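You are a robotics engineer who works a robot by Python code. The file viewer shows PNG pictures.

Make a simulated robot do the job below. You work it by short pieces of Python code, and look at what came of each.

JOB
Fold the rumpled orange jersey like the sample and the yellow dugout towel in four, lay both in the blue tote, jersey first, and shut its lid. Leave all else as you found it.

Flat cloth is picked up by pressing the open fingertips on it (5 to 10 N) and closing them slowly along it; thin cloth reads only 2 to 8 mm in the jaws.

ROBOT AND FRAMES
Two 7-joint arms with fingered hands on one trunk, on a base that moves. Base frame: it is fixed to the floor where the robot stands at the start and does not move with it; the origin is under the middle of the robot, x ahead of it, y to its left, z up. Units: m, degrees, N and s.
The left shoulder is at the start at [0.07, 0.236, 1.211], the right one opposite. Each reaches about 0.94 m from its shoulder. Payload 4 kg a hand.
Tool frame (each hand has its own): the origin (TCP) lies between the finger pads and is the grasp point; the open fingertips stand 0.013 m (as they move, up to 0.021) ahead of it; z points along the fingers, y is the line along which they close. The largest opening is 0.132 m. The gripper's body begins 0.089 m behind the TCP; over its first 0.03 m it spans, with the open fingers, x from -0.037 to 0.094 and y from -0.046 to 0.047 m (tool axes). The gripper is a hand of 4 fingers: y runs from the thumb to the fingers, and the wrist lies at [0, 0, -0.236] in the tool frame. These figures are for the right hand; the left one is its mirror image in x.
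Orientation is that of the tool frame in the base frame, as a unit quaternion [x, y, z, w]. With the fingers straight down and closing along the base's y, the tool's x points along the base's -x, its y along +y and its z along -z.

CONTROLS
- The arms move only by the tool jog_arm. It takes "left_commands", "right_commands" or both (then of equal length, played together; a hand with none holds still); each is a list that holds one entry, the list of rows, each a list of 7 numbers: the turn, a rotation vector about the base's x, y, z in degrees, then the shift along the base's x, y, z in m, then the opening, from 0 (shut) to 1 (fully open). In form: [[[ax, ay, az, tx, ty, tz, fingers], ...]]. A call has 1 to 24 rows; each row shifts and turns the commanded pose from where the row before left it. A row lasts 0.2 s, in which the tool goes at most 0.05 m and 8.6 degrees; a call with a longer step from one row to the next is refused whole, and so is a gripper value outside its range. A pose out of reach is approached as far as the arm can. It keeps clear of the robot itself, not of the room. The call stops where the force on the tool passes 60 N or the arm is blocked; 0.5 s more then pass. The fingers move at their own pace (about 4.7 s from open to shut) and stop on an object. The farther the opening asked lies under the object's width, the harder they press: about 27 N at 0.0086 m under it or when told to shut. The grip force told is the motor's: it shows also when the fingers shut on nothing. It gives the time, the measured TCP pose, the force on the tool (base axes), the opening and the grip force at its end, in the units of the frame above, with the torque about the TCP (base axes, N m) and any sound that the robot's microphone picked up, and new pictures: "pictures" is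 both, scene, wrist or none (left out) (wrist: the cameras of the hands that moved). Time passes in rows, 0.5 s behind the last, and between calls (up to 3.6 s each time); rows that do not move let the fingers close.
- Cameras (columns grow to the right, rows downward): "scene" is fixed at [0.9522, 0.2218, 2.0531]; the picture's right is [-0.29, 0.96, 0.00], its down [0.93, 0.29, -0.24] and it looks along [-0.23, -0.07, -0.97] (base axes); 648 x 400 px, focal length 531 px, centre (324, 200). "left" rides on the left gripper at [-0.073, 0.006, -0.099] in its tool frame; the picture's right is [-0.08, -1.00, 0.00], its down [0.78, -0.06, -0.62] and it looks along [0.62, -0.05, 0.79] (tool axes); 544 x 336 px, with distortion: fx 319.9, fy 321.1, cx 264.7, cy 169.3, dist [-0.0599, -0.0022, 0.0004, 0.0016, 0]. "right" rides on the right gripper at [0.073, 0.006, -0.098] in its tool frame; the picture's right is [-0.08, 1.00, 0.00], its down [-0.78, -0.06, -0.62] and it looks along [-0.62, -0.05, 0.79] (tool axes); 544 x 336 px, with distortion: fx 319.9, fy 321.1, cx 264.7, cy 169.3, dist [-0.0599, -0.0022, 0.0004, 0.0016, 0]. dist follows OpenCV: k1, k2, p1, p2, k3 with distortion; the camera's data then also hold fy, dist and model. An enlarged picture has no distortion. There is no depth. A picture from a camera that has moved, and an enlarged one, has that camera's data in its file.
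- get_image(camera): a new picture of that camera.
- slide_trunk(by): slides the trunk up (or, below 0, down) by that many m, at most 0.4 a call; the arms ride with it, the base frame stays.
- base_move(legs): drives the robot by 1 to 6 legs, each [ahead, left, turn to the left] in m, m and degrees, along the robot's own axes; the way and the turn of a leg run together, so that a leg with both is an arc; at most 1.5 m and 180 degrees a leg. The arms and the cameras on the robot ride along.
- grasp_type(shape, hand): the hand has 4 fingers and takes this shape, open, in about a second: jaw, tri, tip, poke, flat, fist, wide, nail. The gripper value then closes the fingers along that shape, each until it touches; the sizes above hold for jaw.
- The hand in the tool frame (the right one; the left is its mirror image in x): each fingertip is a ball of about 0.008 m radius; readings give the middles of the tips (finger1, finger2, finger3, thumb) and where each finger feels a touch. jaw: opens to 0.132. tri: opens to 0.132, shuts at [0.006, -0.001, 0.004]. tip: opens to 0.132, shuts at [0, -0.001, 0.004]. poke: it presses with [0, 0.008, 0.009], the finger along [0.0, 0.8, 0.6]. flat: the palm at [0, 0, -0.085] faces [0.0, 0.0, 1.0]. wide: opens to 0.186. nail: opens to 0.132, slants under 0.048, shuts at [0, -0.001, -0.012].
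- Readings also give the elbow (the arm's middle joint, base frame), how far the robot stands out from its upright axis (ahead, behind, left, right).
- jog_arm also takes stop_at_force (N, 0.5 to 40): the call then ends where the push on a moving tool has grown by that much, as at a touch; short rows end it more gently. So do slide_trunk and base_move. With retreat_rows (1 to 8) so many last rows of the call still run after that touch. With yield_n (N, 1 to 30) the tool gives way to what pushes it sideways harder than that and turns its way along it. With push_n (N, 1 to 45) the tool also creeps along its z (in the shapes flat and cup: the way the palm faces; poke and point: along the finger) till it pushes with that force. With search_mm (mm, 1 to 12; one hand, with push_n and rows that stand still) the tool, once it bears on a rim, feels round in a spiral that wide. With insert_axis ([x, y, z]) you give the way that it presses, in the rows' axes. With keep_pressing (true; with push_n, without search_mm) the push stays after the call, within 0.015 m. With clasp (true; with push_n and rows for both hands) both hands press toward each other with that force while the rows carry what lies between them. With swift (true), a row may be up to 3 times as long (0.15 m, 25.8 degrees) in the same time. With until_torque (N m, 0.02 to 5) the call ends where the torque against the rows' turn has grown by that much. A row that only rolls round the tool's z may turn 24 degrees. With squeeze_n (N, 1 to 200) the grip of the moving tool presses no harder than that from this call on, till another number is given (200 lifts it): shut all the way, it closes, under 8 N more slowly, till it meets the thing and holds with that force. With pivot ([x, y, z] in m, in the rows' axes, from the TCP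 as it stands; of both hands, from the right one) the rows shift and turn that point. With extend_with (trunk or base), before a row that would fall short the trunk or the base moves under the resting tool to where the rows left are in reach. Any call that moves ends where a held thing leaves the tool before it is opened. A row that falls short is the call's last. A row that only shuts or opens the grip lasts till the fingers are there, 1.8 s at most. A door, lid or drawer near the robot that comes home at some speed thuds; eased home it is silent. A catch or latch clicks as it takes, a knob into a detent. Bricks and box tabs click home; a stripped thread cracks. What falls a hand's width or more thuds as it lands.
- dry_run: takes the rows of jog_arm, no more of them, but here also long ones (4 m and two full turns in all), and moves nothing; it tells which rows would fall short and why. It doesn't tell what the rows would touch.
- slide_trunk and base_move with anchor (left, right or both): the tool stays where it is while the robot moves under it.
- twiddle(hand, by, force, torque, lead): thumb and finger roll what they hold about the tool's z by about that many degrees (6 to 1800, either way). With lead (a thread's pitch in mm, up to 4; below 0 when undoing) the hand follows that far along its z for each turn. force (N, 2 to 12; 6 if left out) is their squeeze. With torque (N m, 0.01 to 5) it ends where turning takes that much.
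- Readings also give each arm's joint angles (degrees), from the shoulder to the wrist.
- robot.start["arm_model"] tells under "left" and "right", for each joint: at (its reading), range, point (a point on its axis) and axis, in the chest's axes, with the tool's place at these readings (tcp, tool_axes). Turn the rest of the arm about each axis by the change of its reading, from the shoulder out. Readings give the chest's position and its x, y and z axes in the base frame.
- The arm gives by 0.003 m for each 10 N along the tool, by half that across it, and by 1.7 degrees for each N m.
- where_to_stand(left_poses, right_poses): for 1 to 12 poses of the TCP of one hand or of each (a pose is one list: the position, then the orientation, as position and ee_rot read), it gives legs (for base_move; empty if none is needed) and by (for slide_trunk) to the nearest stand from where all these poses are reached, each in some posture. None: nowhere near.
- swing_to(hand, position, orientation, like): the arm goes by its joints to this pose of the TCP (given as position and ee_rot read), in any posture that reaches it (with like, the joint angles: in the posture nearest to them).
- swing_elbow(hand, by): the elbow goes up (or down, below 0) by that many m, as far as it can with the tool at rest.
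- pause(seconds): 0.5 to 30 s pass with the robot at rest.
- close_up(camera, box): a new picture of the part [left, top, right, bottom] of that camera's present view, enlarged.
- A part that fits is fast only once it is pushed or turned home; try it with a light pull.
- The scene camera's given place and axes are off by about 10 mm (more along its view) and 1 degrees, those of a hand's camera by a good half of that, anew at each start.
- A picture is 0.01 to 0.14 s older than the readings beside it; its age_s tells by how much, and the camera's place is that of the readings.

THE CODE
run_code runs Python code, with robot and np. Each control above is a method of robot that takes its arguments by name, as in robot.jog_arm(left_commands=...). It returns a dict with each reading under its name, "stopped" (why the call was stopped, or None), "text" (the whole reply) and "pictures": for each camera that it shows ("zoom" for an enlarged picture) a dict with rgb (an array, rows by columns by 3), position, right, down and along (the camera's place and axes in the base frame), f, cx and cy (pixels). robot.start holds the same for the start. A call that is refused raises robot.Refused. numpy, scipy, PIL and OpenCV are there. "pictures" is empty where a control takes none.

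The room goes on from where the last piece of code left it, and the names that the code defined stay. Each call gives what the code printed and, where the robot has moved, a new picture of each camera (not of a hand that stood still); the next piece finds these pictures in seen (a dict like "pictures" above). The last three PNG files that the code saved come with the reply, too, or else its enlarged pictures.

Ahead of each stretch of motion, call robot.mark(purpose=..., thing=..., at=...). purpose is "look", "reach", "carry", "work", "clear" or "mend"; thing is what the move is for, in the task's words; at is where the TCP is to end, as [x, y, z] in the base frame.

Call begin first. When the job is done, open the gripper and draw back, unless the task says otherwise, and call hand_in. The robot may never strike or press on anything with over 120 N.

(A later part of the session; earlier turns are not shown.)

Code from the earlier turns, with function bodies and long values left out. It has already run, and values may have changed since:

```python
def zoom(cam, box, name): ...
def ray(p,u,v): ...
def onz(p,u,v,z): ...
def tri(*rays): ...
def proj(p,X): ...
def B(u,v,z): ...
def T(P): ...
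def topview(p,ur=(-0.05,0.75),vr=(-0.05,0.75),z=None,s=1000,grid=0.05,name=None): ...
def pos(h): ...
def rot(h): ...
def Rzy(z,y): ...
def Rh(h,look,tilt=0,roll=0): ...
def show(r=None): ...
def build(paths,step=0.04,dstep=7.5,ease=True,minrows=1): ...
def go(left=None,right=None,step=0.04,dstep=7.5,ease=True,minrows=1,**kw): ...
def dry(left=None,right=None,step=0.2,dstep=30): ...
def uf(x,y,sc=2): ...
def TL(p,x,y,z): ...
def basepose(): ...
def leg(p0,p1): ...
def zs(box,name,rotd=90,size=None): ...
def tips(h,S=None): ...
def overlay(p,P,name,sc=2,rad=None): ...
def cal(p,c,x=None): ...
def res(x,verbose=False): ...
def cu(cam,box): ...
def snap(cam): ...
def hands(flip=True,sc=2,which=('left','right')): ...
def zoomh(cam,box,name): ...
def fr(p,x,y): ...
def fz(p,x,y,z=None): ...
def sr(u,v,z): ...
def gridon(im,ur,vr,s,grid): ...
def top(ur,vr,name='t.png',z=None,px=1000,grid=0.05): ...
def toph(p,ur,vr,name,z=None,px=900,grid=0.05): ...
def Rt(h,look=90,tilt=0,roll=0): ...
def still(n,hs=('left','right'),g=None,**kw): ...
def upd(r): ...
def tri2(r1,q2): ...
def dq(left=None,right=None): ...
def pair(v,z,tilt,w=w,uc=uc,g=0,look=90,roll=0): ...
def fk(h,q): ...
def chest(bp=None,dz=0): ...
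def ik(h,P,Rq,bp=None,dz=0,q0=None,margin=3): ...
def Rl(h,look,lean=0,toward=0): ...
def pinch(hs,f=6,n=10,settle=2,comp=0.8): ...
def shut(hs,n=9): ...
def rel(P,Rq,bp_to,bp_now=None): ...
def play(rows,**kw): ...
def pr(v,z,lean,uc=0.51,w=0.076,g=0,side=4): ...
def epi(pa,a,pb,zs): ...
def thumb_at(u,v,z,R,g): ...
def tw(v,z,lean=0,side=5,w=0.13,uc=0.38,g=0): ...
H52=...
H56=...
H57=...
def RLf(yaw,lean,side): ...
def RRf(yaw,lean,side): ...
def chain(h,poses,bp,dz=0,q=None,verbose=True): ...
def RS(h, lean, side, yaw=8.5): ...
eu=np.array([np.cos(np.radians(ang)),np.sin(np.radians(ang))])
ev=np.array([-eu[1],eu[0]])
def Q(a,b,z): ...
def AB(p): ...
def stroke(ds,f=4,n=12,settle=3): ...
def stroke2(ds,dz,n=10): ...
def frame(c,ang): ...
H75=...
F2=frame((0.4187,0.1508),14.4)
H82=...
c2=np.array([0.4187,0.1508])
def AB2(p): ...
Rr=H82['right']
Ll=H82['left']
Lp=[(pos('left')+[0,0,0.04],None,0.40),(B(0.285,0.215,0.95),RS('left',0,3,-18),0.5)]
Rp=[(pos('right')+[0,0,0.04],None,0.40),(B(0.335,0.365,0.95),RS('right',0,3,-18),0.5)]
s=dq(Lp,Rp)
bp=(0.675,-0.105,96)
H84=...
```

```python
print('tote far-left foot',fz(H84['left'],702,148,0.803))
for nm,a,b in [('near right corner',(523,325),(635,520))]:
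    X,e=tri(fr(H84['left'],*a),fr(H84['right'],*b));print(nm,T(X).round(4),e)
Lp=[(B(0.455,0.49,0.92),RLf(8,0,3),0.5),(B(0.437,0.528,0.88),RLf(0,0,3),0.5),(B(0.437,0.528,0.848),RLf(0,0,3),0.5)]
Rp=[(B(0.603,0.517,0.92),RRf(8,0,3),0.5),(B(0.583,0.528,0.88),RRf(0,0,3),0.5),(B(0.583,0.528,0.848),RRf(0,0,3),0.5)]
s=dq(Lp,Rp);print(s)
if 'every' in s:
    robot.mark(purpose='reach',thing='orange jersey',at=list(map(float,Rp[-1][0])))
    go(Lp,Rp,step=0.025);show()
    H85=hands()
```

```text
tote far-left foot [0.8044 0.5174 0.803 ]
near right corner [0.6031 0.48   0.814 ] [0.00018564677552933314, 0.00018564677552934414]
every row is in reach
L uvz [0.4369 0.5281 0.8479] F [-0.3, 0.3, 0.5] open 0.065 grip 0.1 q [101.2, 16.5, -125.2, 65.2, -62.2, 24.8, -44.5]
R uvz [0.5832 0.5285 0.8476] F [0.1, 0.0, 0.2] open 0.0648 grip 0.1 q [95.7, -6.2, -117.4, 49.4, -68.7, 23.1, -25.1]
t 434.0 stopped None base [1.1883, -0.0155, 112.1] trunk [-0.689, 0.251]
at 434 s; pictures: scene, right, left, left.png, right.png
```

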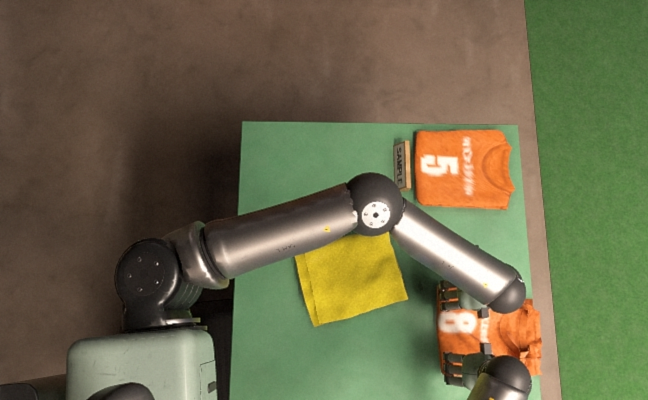

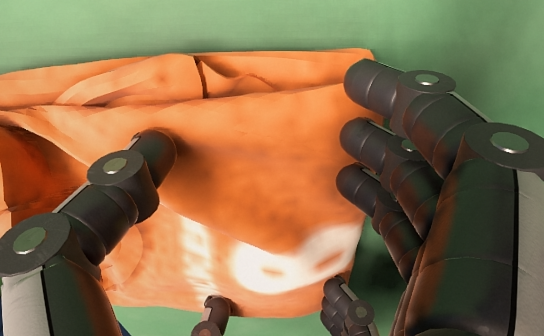

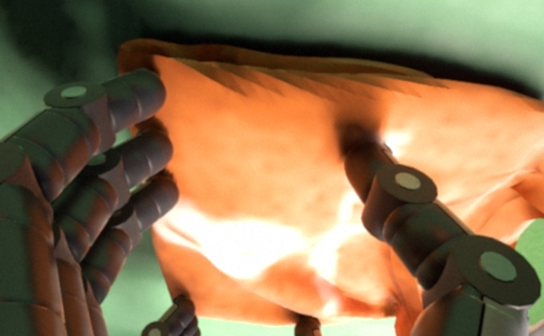

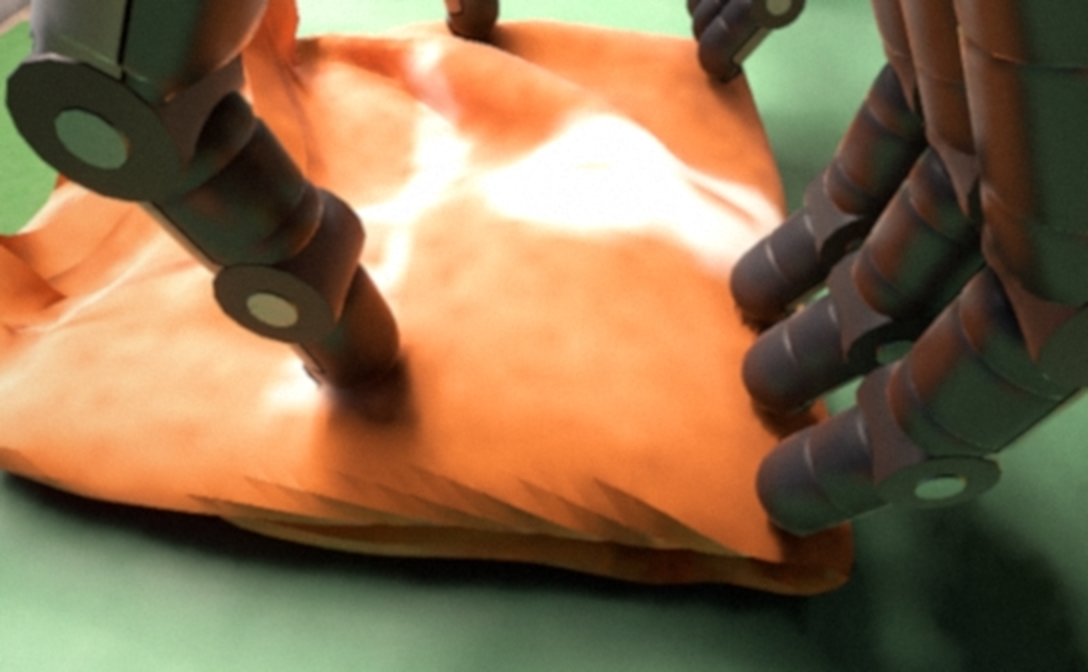

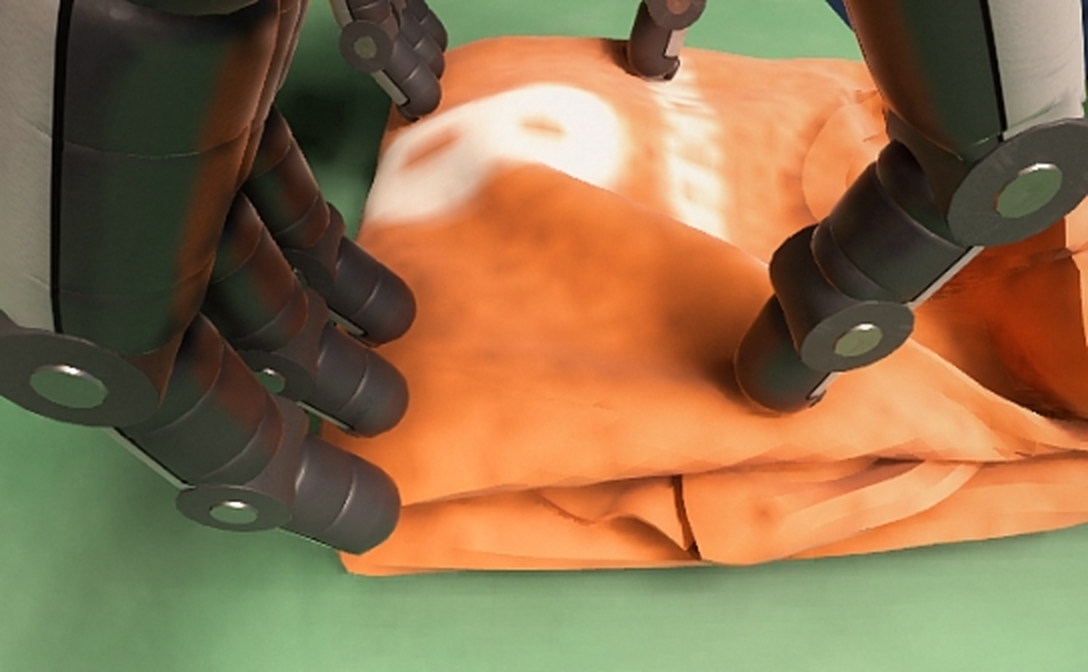

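```python
robot.mark(purpose='carry',thing='orange jersey',at=list(map(float,B(0.668,0.398,0.835))))
def dragrows(ds): 
    return [[0,0,0,*map(float,(B(du,dv,0)-B(0,0,0))),0.5] for du,dv in ds]
rows=dragrows([(0,0)]*7+[(0.003,-0.002),(0.006,-0.004),(0.008,-0.006),(0.008,-0.006),(0.008,-0.007),(0.005,-0.005)])
play({'left':rows,'right':rows},push_n=4);show()
H86=hands()
top((0.35,0.66),(0.3,0.75),'top.png',0.82,800,0.02)
```

```text
L uvz [0.4758 0.4981 0.8338] F [-0.3, 0.2, 0.7] open 0.0664 grip 0.0 q [100.2, 17.4, -121.8, 74.1, -62.1, 18.7, -37.3]
R uvz [0.6203 0.4983 0.8295] F [-0.1, 0.1, 0.4] open 0.0648 grip 0.0 q [95.2, 4.6, -113.5, 67.3, -67.4, 14.1, -19.3]
t 437.2 stopped None base [1.1883, -0.0155, 112.1] trunk [-0.689, 0.251]
at 438 s; pictures: scene, right, left, left.png, right.png, top.png
```

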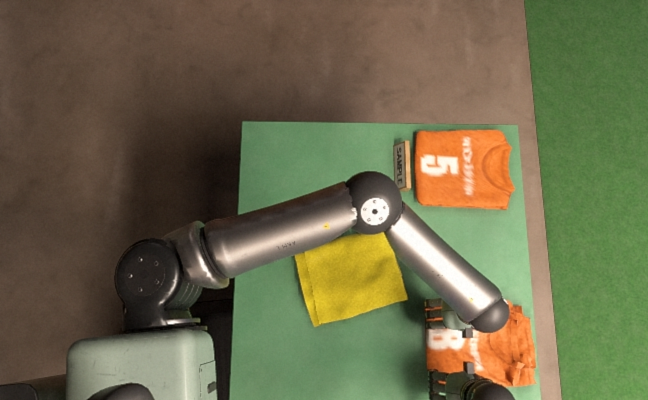

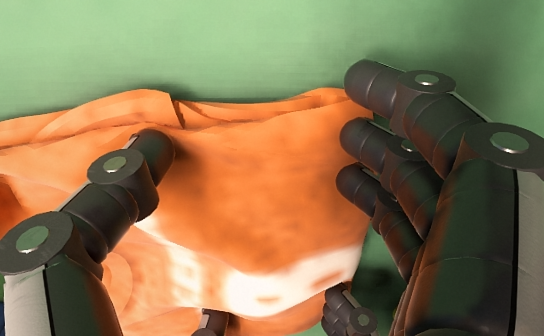

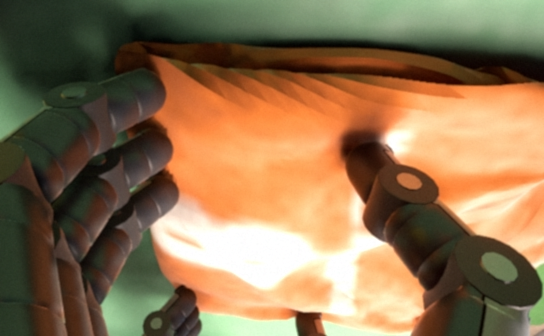

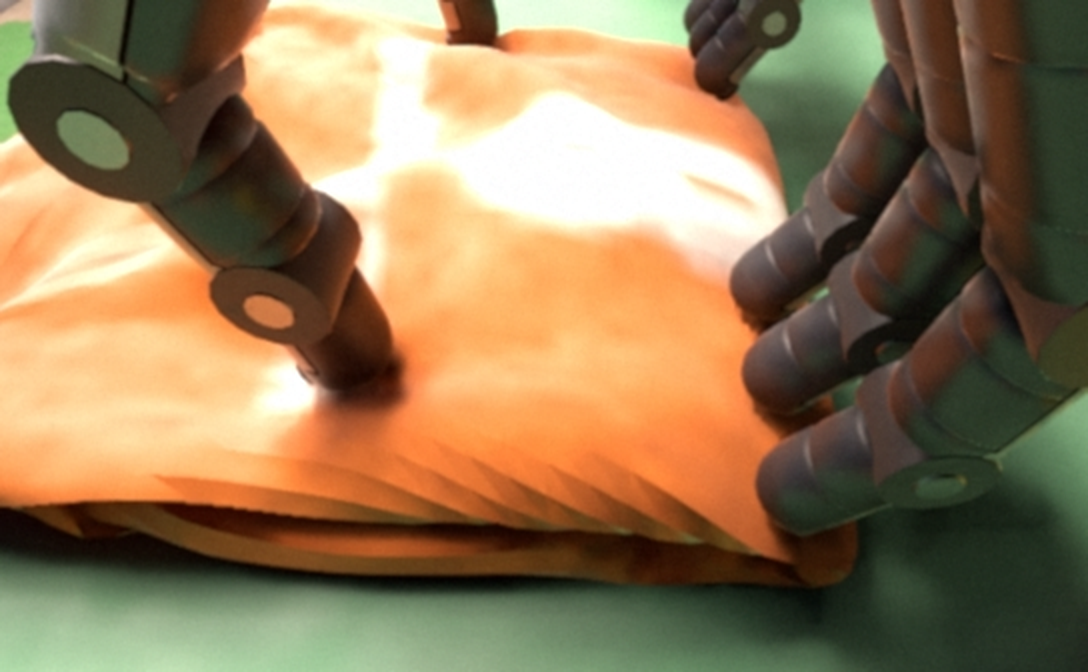

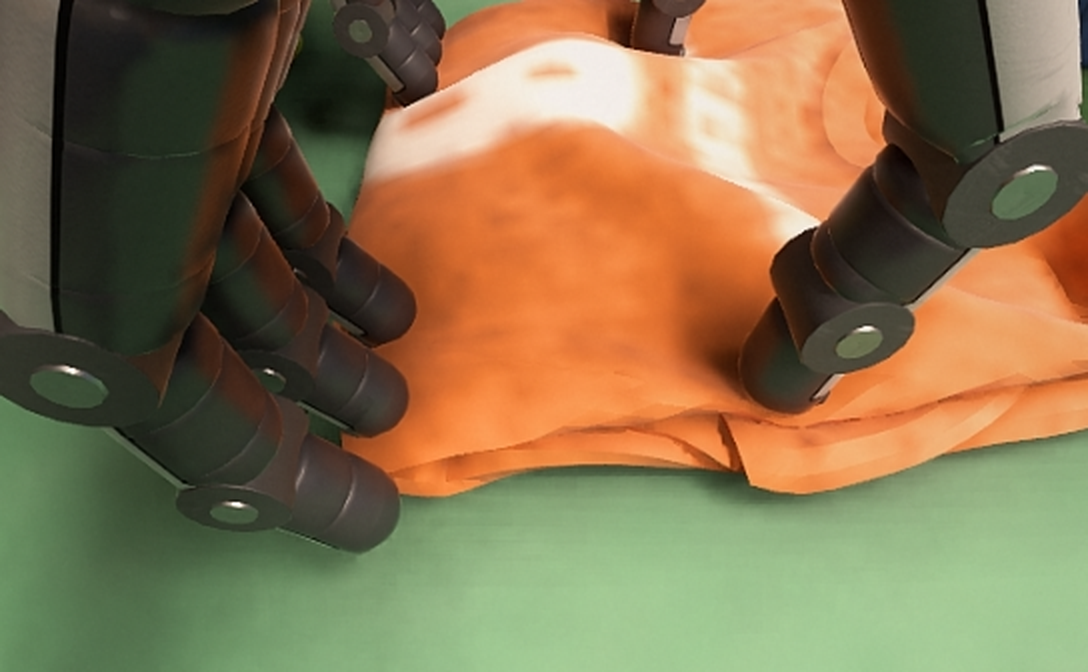

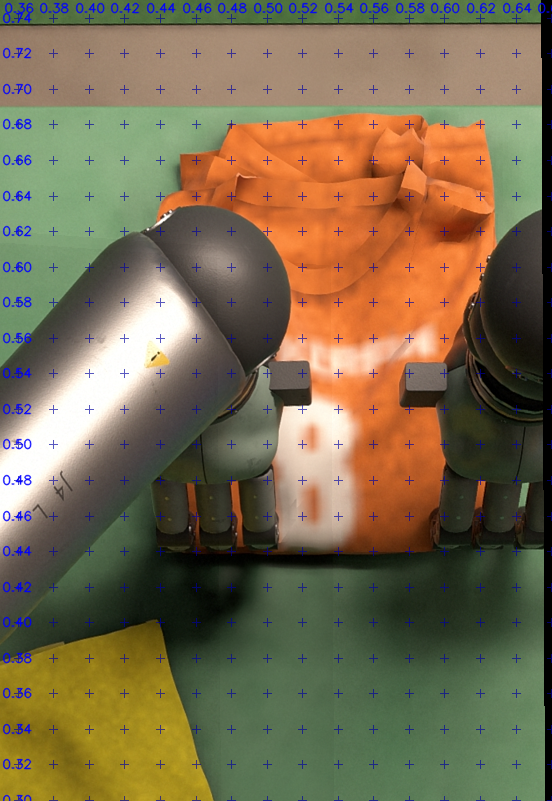

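```python
rows=dragrows([(0,0)]*3+[(0.005,-0.003),(0.009,-0.007),(0.009,-0.009),(0.008,-0.011),(0.006,-0.013),(0.004,-0.014),(0.003,-0.014),(0.001,-0.014),(0.0,-0.012),(0,-0.005)])
play({'left':rows,'right':rows},push_n=4);show()
top((0.35,0.66),(0.25,0.7),'top.png',0.82,800,0.02)
```

```text
L uvz [0.5221 0.3966 0.8275] F [-0.4, 1.2, 3.2] open 0.0656 grip 0.1 q [99.8, 23.2, -116.4, 99.3, -63.6, 6.1, -20.5]
R uvz [0.6662 0.3964 0.8226] F [-0.3, 0.7, 3.4] open 0.0666 grip 0.1 q [94.7, 18.5, -109.6, 98.6, -68.5, 1.4, -4.4]
t 441.4 stopped None base [1.1883, -0.0155, 112.1] trunk [-0.689, 0.251]
at 442 s; pictures: scene, right, left, top.png
```

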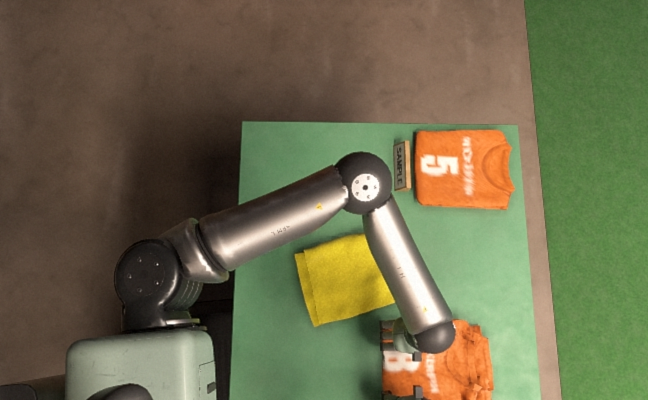

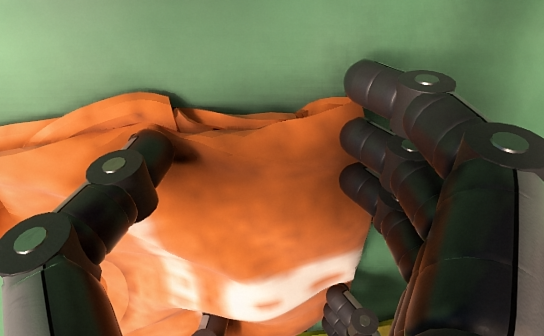

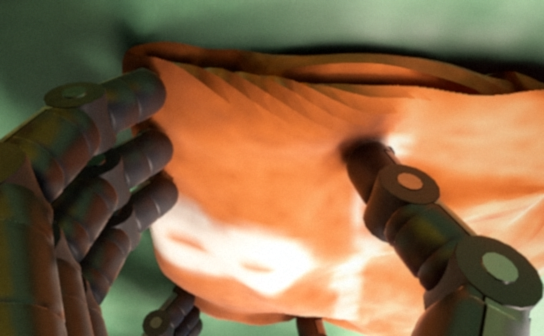

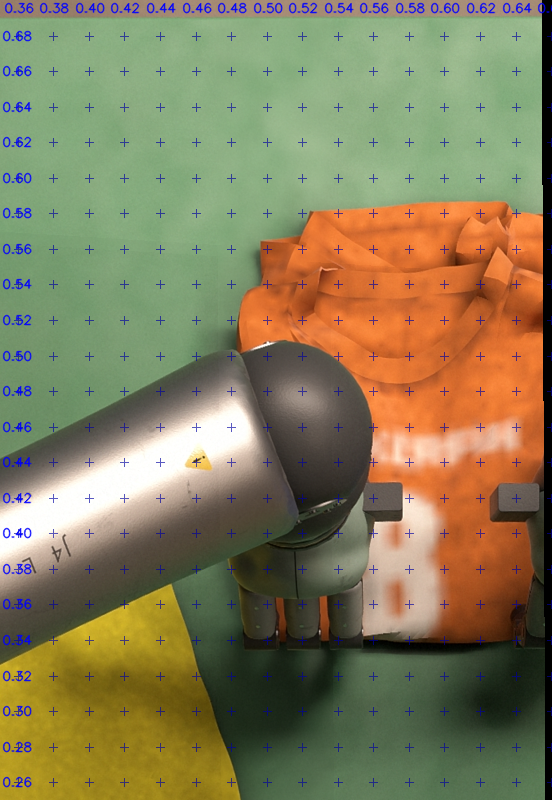

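```python
Lp=[(pos('left')+[0,0,0.03],None,0.5),(B(0.52,0.46,0.895),RLf(0,0,4),0.46),(B(0.519,0.535,0.895),RLf(0,0,4),0.42)]
Rp=[(pos('right')+[0,0,0.035],None,0.5),(B(0.66,0.46,0.895),RRf(0,0,4),0.46),(B(0.655,0.535,0.895),RRf(0,0,4),0.42)]
s=dq(Lp,Rp);print(s)
if 'every' in s:
    robot.mark(purpose='reach',thing='orange jersey',at=list(map(float,B(0.655,0.535,0.83))))
    go(Lp,Rp,step=0.025);show()
    H87=hands()
    toph(H87['right'],(0.46,0.72),(0.42,0.64),'b.png',0.825,900,0.02)
```

```text
every row is in reach
L uvz [0.5186 0.5351 0.8943] F [-0.4, 0.2, 0.2] open 0.0556 grip 0.0 q [102.9, 8.8, -118.9, 61.6, -68.5, 26.3, -41.5]
R uvz [0.6542 0.5344 0.8935] F [0.1, 0.4, -0.1] open 0.056 grip 0.1 q [102.2, 7.0, -115.7, 64.0, -69.4, 23.2, -25.2]
t 444.2 stopped None base [1.1883, -0.0155, 112.1] trunk [-0.689, 0.251]
at 444 s; pictures: scene, right, left, left.png, right.png, b.png
```

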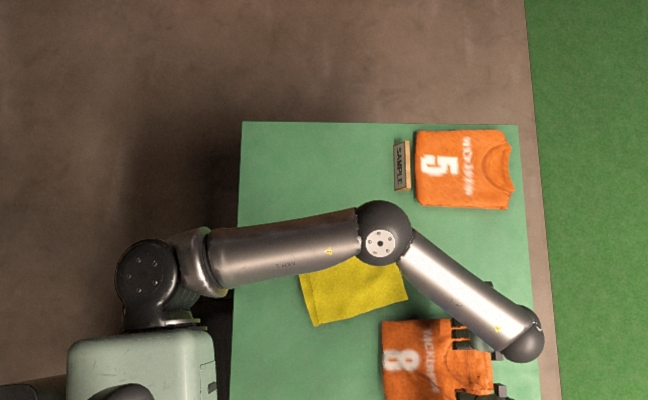

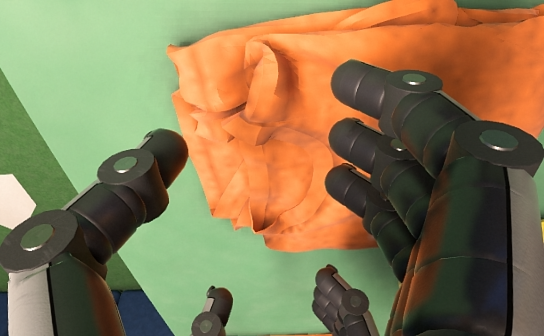

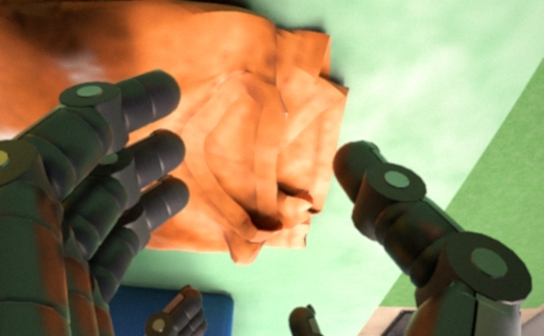

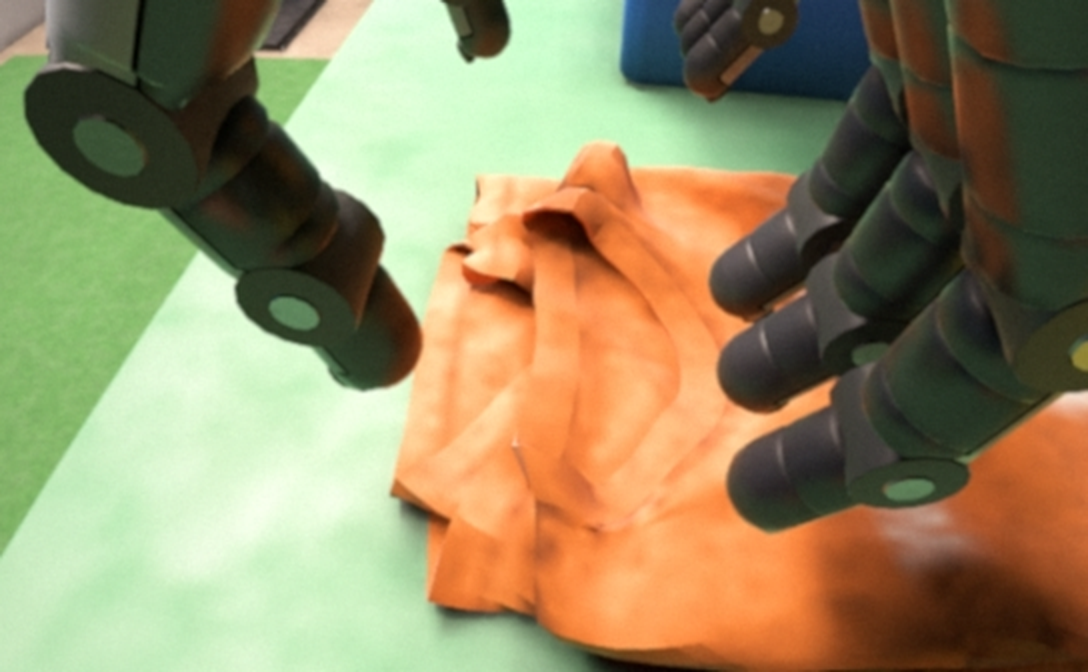

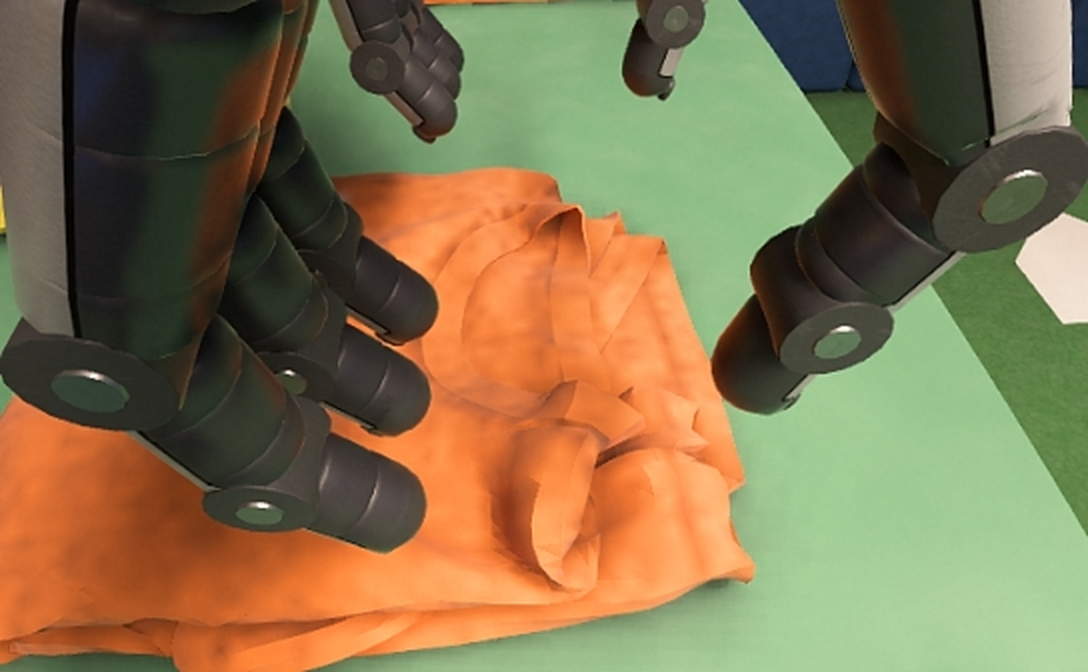

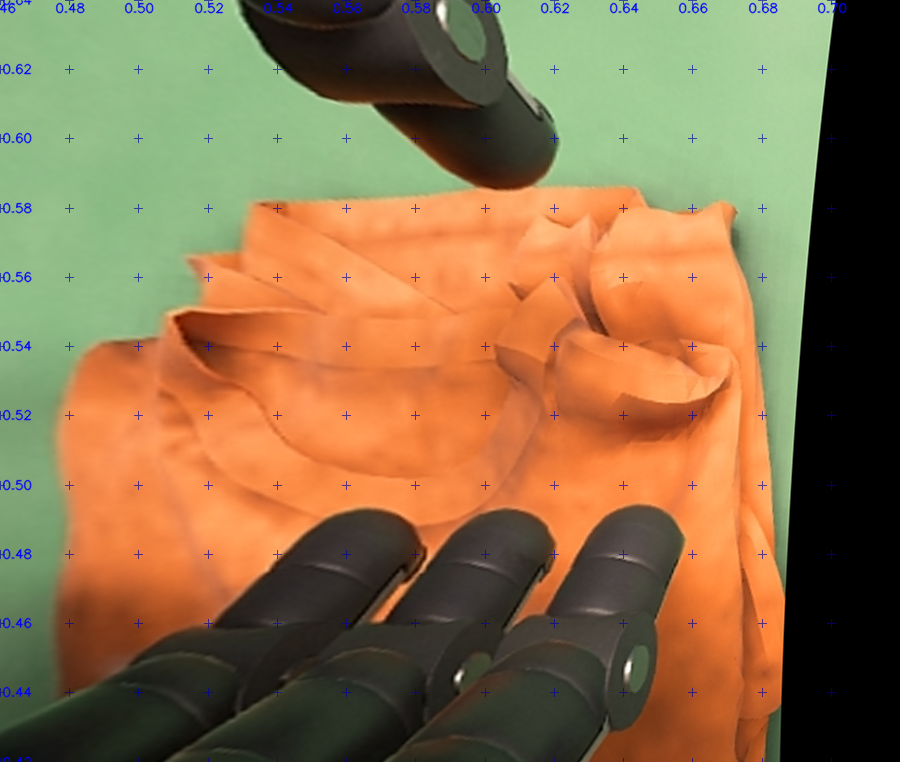

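```python
Lp=[(B(0.518,0.538,0.86),RLf(0,-6,4),0.38),(B(0.518,0.538,0.829),RLf(0,-6,4),0.38)]
Rp=[(B(0.652,0.537,0.86),RRf(0,-5,4),0.39),(B(0.652,0.537,0.829),RRf(0,-5,4),0.39)]
s=dq(Lp,Rp);print(s)
if 'every' in s:
    go(Lp,Rp,step=0.016);show()
    H88=hands()
```

```text
every row is in reach
L uvz [0.5186 0.5377 0.829 ] F [-0.6, 0.6, 1.2] open 0.0498 grip 0.2 q [94.7, 0.0, -126.4, 43.6, -67.9, 35.8, -48.2]
R uvz [0.6521 0.5385 0.8289] F [0.2, 0.4, 0.5] open 0.0522 grip 0.1 q [94.7, 0.9, -120.6, 50.3, -67.6, 28.7, -30.6]
t 446.3 stopped None base [1.1883, -0.0155, 112.1] trunk [-0.689, 0.251]
at 446 s; pictures: scene, right, left, left.png, right.png
```

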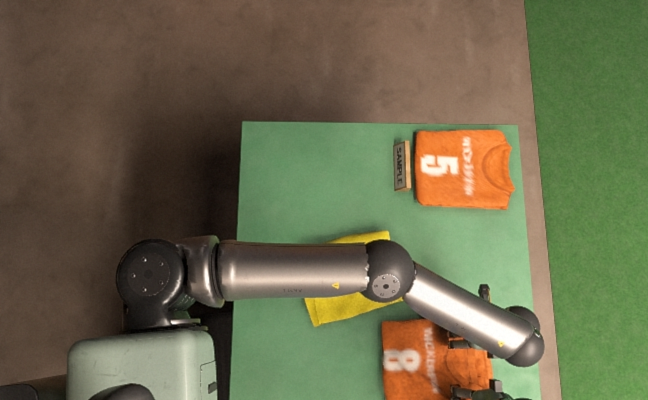

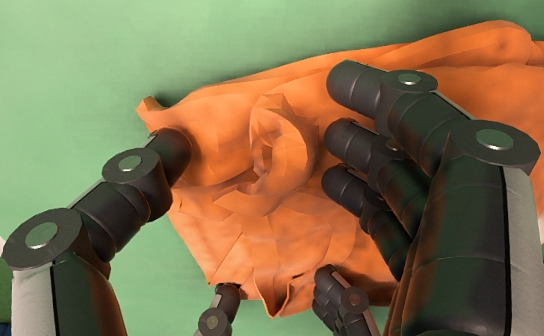

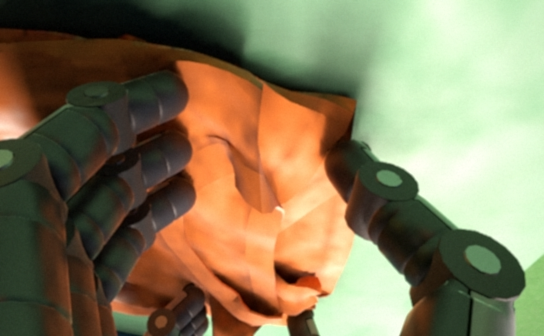

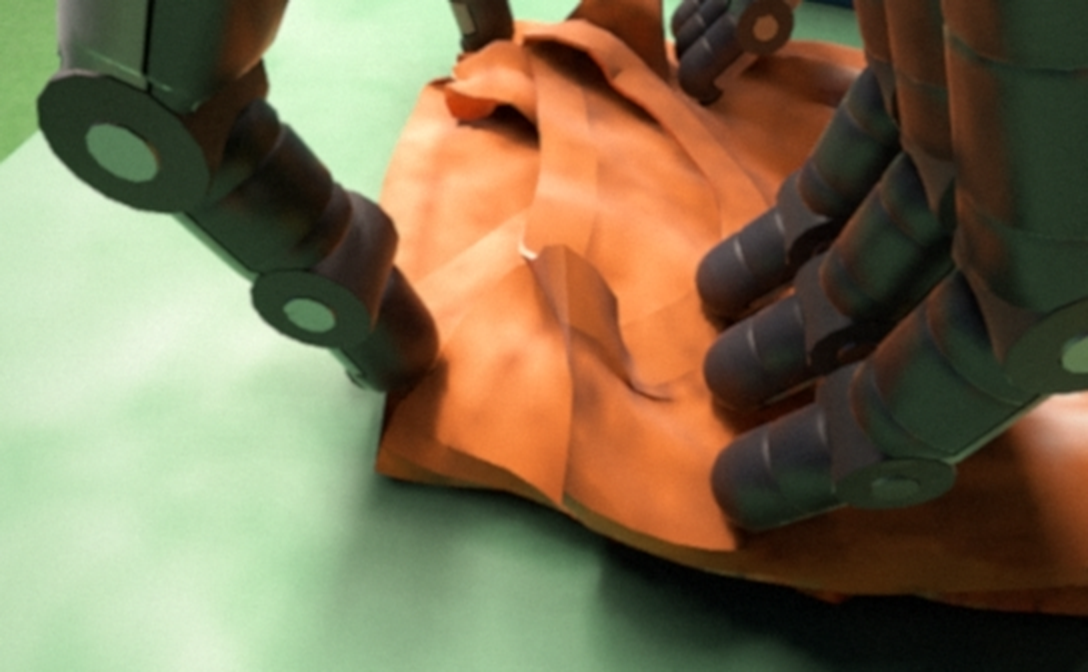

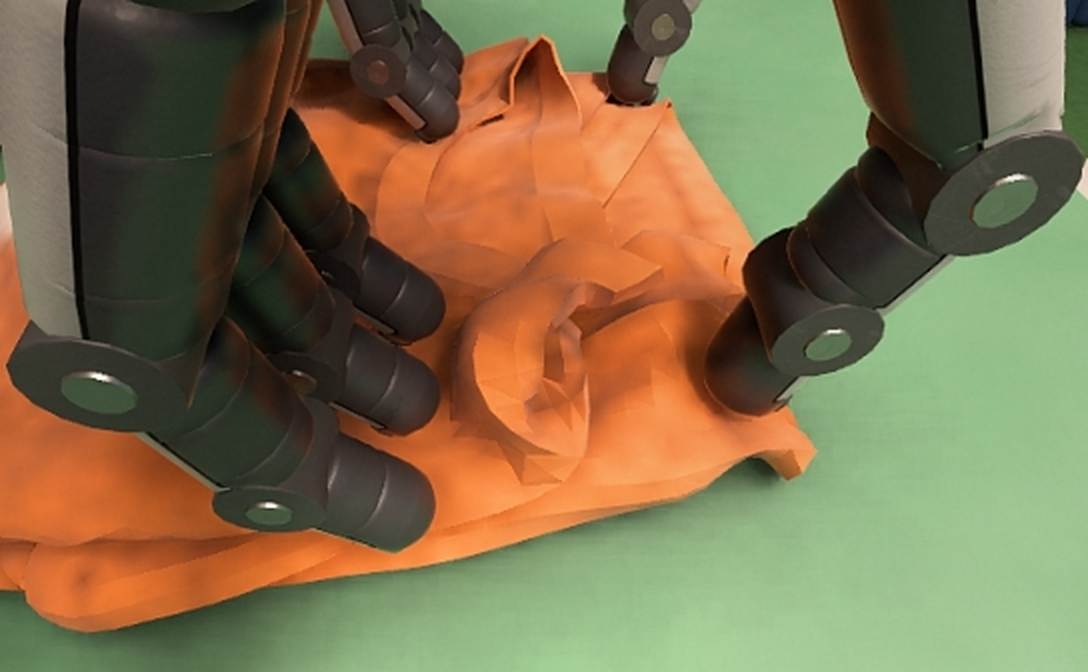

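```python
pinch(['left','right'],f=7,n=12,settle=4,comp=0.4)
robot.mark(purpose='carry',thing='orange jersey',at=list(map(float,B(0.652,0.51,0.88))))
go([(B(0.519,0.512,0.878),RLf(0,-6,4),0)],[(B(0.651,0.512,0.878),RRf(0,-5,4),0)],step=0.016);show()
H89=hands()
```

```text
L uvz [0.5188 0.5267 0.8236] F [-0.8, 1.1, 7.2] open 0.01 grip 27.1 q [94.6, 2.1, -124.4, 47.8, -67.8, 32.7, -46.6]
R uvz [0.6506 0.5268 0.8214] F [-0.7, 0.6, 7.9] open 0.0104 grip 26.8 q [94.1, 2.3, -119.2, 53.4, -67.1, 26.6, -29.1]
t 452.6 stopped None base [1.1883, -0.0155, 112.1] trunk [-0.689, 0.251]
left [[-0.0233, 0.0054, 0.002], [-0.0005, 0.0138, 0.0041], [0.0222, 0.0076, 0.0029], [0.0001, -0.0072, 0.0]] None
right [[0.0235, 0.0009, 0.0], [-0.0001, 0.0168, 0.0049], [-0.0229, 0.0102, 0.0032], [-0.0006, -0.0059, -0.0004]] None
L uvz [0.5187 0.5115 0.8747] F [0.1, 0.6, 0.1] open 0.006 grip 27.2 q [100.6, 7.1, -119.8, 58.5, -71.7, 30.6, -44.0]
R uvz [0.6507 0.5119 0.875 ] F [-0.3, 0.0, -0.3] open 0.0072 grip 26.9 q [99.7, 6.3, -114.8, 63.0, -71.4, 25.3, -25.5]
t 454.4 stopped None base [1.1883, -0.0155, 112.1] trunk [-0.689, 0.251]
at 454 s; pictures: scene, right, left, left.png, right.png
```

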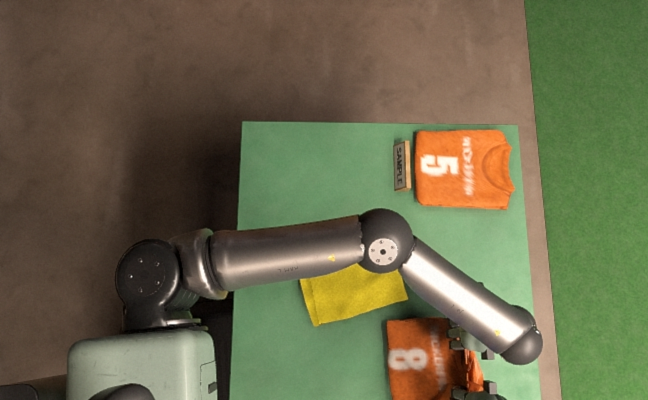

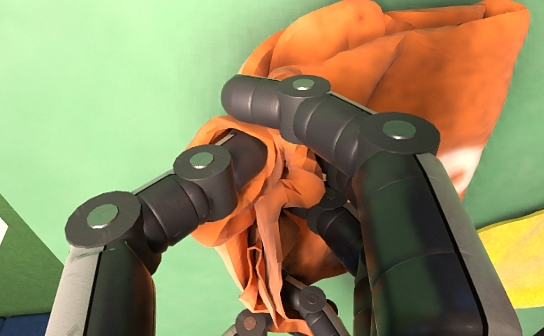

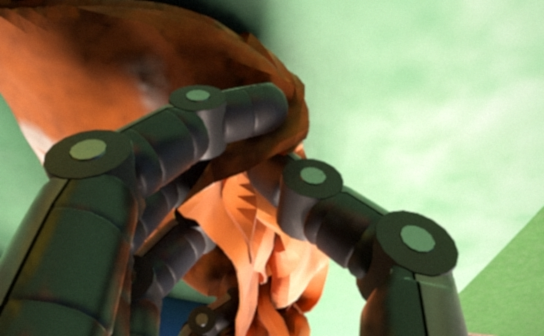

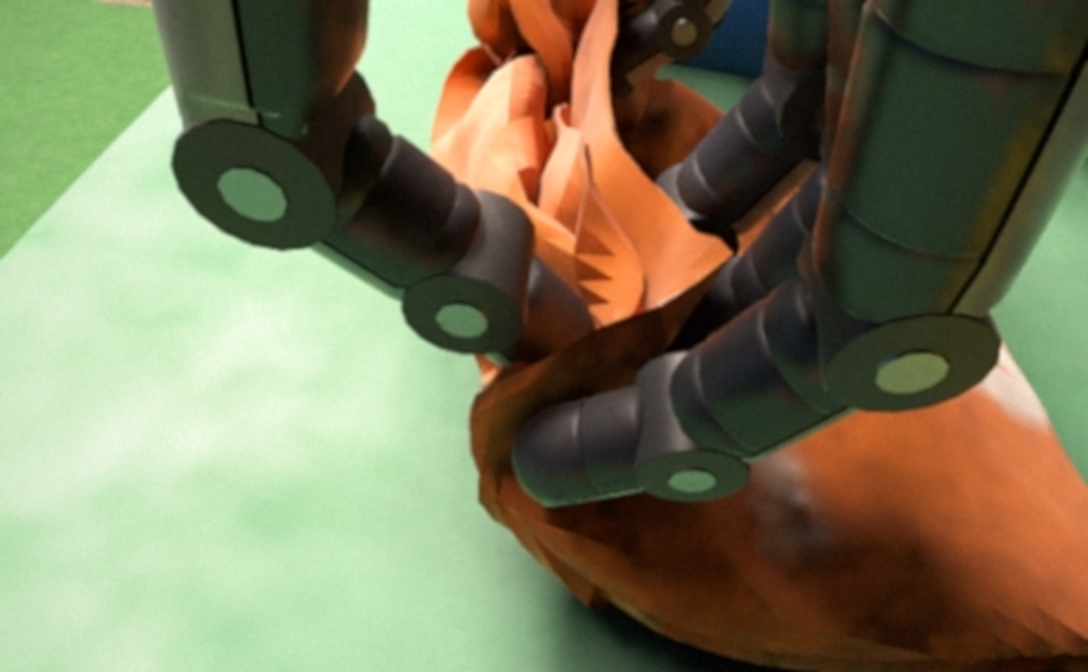

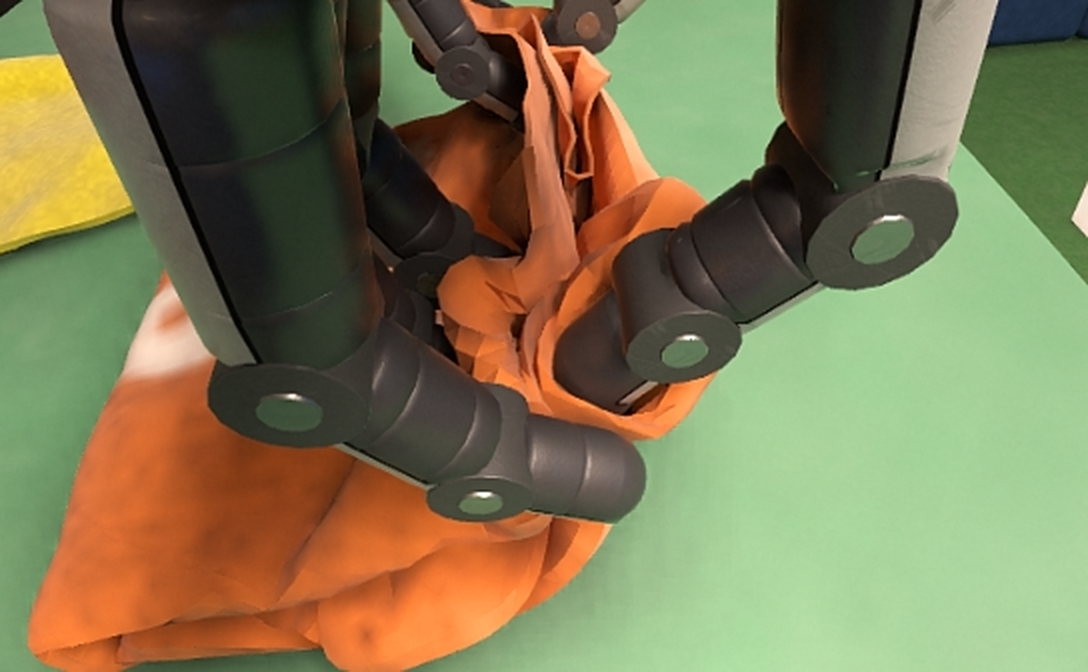

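```python
a,b,c,d=H56['left'],H57['left'],H75['left'],H52['left']
for nm,rs in [('rim far-left',[fr(a,271,459),fr(b,481,78)]),('foot far-left',[fr(a,280,522),fr(b,494,167)]),('lid low-left',[fr(a,250,455),fr(b,458,72)])]:
    X,e=tri(*rs);print(nm,T(X).round(4),np.round(e,4))
for z in(0.90,0.905,0.91):
    print(z,'far-left',fz(a,271,459,z),'far-right',fz(a,361,357,z),'left rim',fz(a,470,474,z),'right rim',fz(a,470,363,z),'near-left',fz(c,612,63,z),'left rim c',fz(c,590,53,z),'near rim',fz(c,682,5,z))
print('foot near-left',fz(c,585,150,0.803),'foot left',fz(c,372,47,0.803))
print('floor far-right',fz(a,366,410,0.807))
```

```text
rim far-left [0.8218 0.5189 0.9003] [0.0008 0.0008]
foot far-left [0.812  0.5165 0.8065] [0.0012 0.0012]
lid low-left [0.8102 0.539  0.9118] [0.0002 0.0002]
0.9 far-left [0.8213 0.5181 0.9   ] far-right [1.1279 0.5046 0.9   ] left rim [0.8222 0.2586 0.9   ] right rim [1.132  0.3159 0.9   ] near-left [0.7865 0.2046 0.9   ] left rim c [0.7869 0.2263 0.9   ] near rim [1.0039 0.1825 0.9   ]
0.905 far-left [0.8146 0.5141 0.905 ] far-right [1.1181 0.5007 0.905 ] left rim [0.8155 0.2572 0.905 ] right rim [1.1221 0.314  0.905 ] near-left [0.7751 0.2029 0.905 ] left rim c [0.7755 0.2242 0.905 ] near rim [0.988  0.1813 0.905 ]
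0.91 far-left [0.8078 0.5102 0.91  ] far-right [1.1082 0.4969 0.91  ] left rim [0.8087 0.2559 0.91  ] right rim [1.1122 0.3121 0.91  ] near-left [0.7637 0.2013 0.91  ] left rim c [0.764  0.2221 0.91  ] near rim [0.9722 0.1801 0.91  ]
foot near-left [0.7961 0.2029 0.803 ] foot left [0.8098 0.4532 0.803 ]
floor far-right [1.1088 0.497  0.807 ]
at 454 s; pictures: none, as the robot has not moved
```

```python
FT=frame((0.956,0.347),-3)
wj=0.066
lay=[(-0.12,1.135,0,8),(-0.122,1.03,-3,6),(-0.06,0.955,-6,5),(0.02,0.885,-6,4),(0.06,0.845,-6,4)]
for bp in[(0.68,-0.10,65),(0.68,-0.10,58),(0.68,-0.10,72)]:
    l=chain('left',[(FT(-wj,b,z),RLf(-3,ln,sd)) for b,z,ln,sd in lay],bp);r=chain('right',[(FT(wj,b,z),RRf(-3,ln,sd)) for b,z,ln,sd in lay],bp)
    print(bp)
    for o in l: print('  L',o)
    for o in r: print('  R',o)
```

```text
(0.68, -0.1, 65)
  L (np.float64(0.0), np.float64(0.0), [126.0, 14.0, -85.0, 110.0, -81.0, 33.0, 35.0], [0.57, 0.33, 1.41])
  L (np.float64(0.0), np.float64(0.0), [115.0, 13.0, -92.0, 115.0, -75.0, 23.0, 38.0], [0.59, 0.36, 1.36])
  L (np.float64(0.0), np.float64(0.0), [108.0, 14.0, -102.0, 105.0, -71.0, 18.0, 25.0], [0.58, 0.38, 1.31])
  L (np.float64(0.0), np.float64(0.0), [102.0, 13.0, -111.0, 90.0, -67.0, 17.0, 10.0], [0.59, 0.39, 1.27])
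  L (np.float64(0.0), np.float64(0.0), [99.0, 11.0, -115.0, 80.0, -64.0, 18.0, 3.0], [0.61, 0.39, 1.25])
  R (np.float64(0.0), np.float64(0.0), [138.0, 40.0, -110.0, 113.0, -81.0, 44.0, -40.0], [1.19, -0.04, 1.42])
  R (np.float64(0.0), np.float64(0.0), [128.0, 39.0, -114.0, 119.0, -74.0, 32.0, -34.0], [1.2, -0.01, 1.37])
  R (np.float64(0.0), np.float64(0.0), [117.0, 28.0, -119.0, 103.0, -70.0, 28.0, -40.0], [1.17, 0.06, 1.34])
  R (np.float64(0.0), np.float64(0.0), [108.0, 15.0, -125.0, 81.0, -65.0, 29.0, -47.0], [1.12, 0.13, 1.3])
  R (np.float64(0.0), np.float64(0.0), [102.0, 8.0, -129.0, 67.0, -62.0, 32.0, -51.0], [1.09, 0.16, 1.26])
(0.68, -0.1, 58)
  L (np.float64(0.0), np.float64(0.0), [127.0, 21.0, -87.0, 116.0, -81.0, 34.0, 41.0], [0.58, 0.36, 1.41])
  L (np.float64(0.0), np.float64(0.0), [116.0, 20.0, -93.0, 121.0, -75.0, 23.0, 44.0], [0.6, 0.39, 1.36])
  L (np.float64(0.0), np.float64(0.0), [109.0, 24.0, -102.0, 112.0, -71.0, 17.0, 30.0], [0.59, 0.41, 1.31])
  L (np.float64(0.0), np.float64(0.0), [103.0, 23.0, -111.0, 98.0, -67.0, 15.0, 14.0], [0.6, 0.41, 1.27])
  L (np.float64(0.0), np.float64(0.0), [99.0, 22.0, -115.0, 88.0, -64.0, 15.0, 7.0], [0.6, 0.42, 1.25])
  R (np.float64(0.0), np.float64(0.0), [133.0, 31.0, -106.0, 106.0, -81.0, 43.0, -44.0], [1.17, -0.05, 1.42])
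  R (np.float64(0.0), np.float64(0.0), [123.0, 30.0, -109.0, 112.0, -75.0, 32.0, -38.0], [1.19, -0.02, 1.37])
  R (np.float64(0.0), np.float64(0.0), [114.0, 19.0, -116.0, 95.0, -71.0, 29.0, -44.0], [1.15, 0.05, 1.34])
  R (np.float64(0.0), np.float64(0.0), [106.0, 4.0, -124.0, 71.0, -66.0, 32.0, -52.0], [1.1, 0.12, 1.29])
  R (np.float64(0.0), np.float64(0.0), [100.0, -5.0, -131.0, 54.0, -63.0, 38.0, -56.0], [1.05, 0.15, 1.25])
(0.68, -0.1, 72)
  L (np.float64(0.0), np.float64(0.0), [125.0, 6.0, -84.0, 104.0, -81.0, 33.0, 30.0], [0.56, 0.31, 1.41])
  L (np.float64(0.0), np.float64(0.0), [115.0, 5.0, -91.0, 108.0, -75.0, 23.0, 33.0], [0.58, 0.34, 1.36])
  L (np.float64(0.0), np.float64(0.0), [108.0, 6.0, -101.0, 98.0, -71.0, 20.0, 20.0], [0.58, 0.35, 1.31])
  L (np.float64(0.0), np.float64(0.0), [102.0, 3.0, -110.0, 81.0, -68.0, 20.0, 5.0], [0.6, 0.36, 1.27])
  L (np.float64(0.0), np.float64(0.0), [98.0, -0.0, -115.0, 70.0, -65.0, 22.0, -2.0], [0.61, 0.36, 1.24])
  R (np.float64(0.0), np.float64(0.0), [146.0, 48.0, -117.0, 119.0, -81.0, 44.0, -37.0], [1.2, -0.04, 1.41])
  R (np.float64(0.0), np.float64(0.0), [135.0, 48.0, -121.0, 125.0, -73.0, 32.0, -31.0], [1.21, -0.0, 1.38])
  R (np.float64(0.0), np.float64(0.0), [123.0, 38.0, -125.0, 111.0, -68.0, 27.0, -36.0], [1.19, 0.07, 1.35])
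  R (np.float64(0.0), np.float64(0.0), [112.0, 25.0, -129.0, 90.0, -62.0, 27.0, -42.0], [1.14, 0.14, 1.31])
  R (np.float64(0.0), np.float64(0.0), [105.0, 19.0, -131.0, 77.0, -59.0, 29.0, -46.0], [1.11, 0.18, 1.28])
at 454 s; pictures: none, as the robot has not moved
```

```python
bp=(0.678,-0.105,73)
def hp(c,z,yaw,lean,side,w,g=0):
    Fq=frame(c,yaw);return (Fq(-w,0,z),RLf(yaw,lean,side),g),(Fq(w,0,z),RRf(yaw,lean,side),g)
ws=[hp((0.586,0.445),0.965,0,-4,4,wj),hp((0.592,0.385),1.06,2,0,6,wj),hp((0.63,0.36),1.135,6,0,8,wj)]
Lp=[a for a,b in ws];Rp=[b for a,b in ws]
s=dq(Lp,Rp);print(s)
if 'every' in s:
    robot.mark(purpose='carry',thing='orange jersey',at=list(map(float,FT(wj,0.06,0.845))))
    go(Lp,Rp,step=0.025);show()
    H90=hands()
```

```text
every row is in reach
L uvz [0.5638 0.3528 1.1353] F [0.3, 0.6, 0.1] open 0.0036 grip 27.0 q [137.5, 24.7, -109.3, 106.6, -69.8, 42.4, -4.8]
R uvz [0.6962 0.367  1.1346] F [-0.2, -0.3, -0.2] open 0.007 grip 27.6 q [138.8, 26.5, -111.3, 107.7, -69.0, 42.9, -6.1]
t 457.9 stopped None base [1.1883, -0.0155, 112.1] trunk [-0.689, 0.251]
at 459 s; pictures: scene, right, left, left.png, right.png
```

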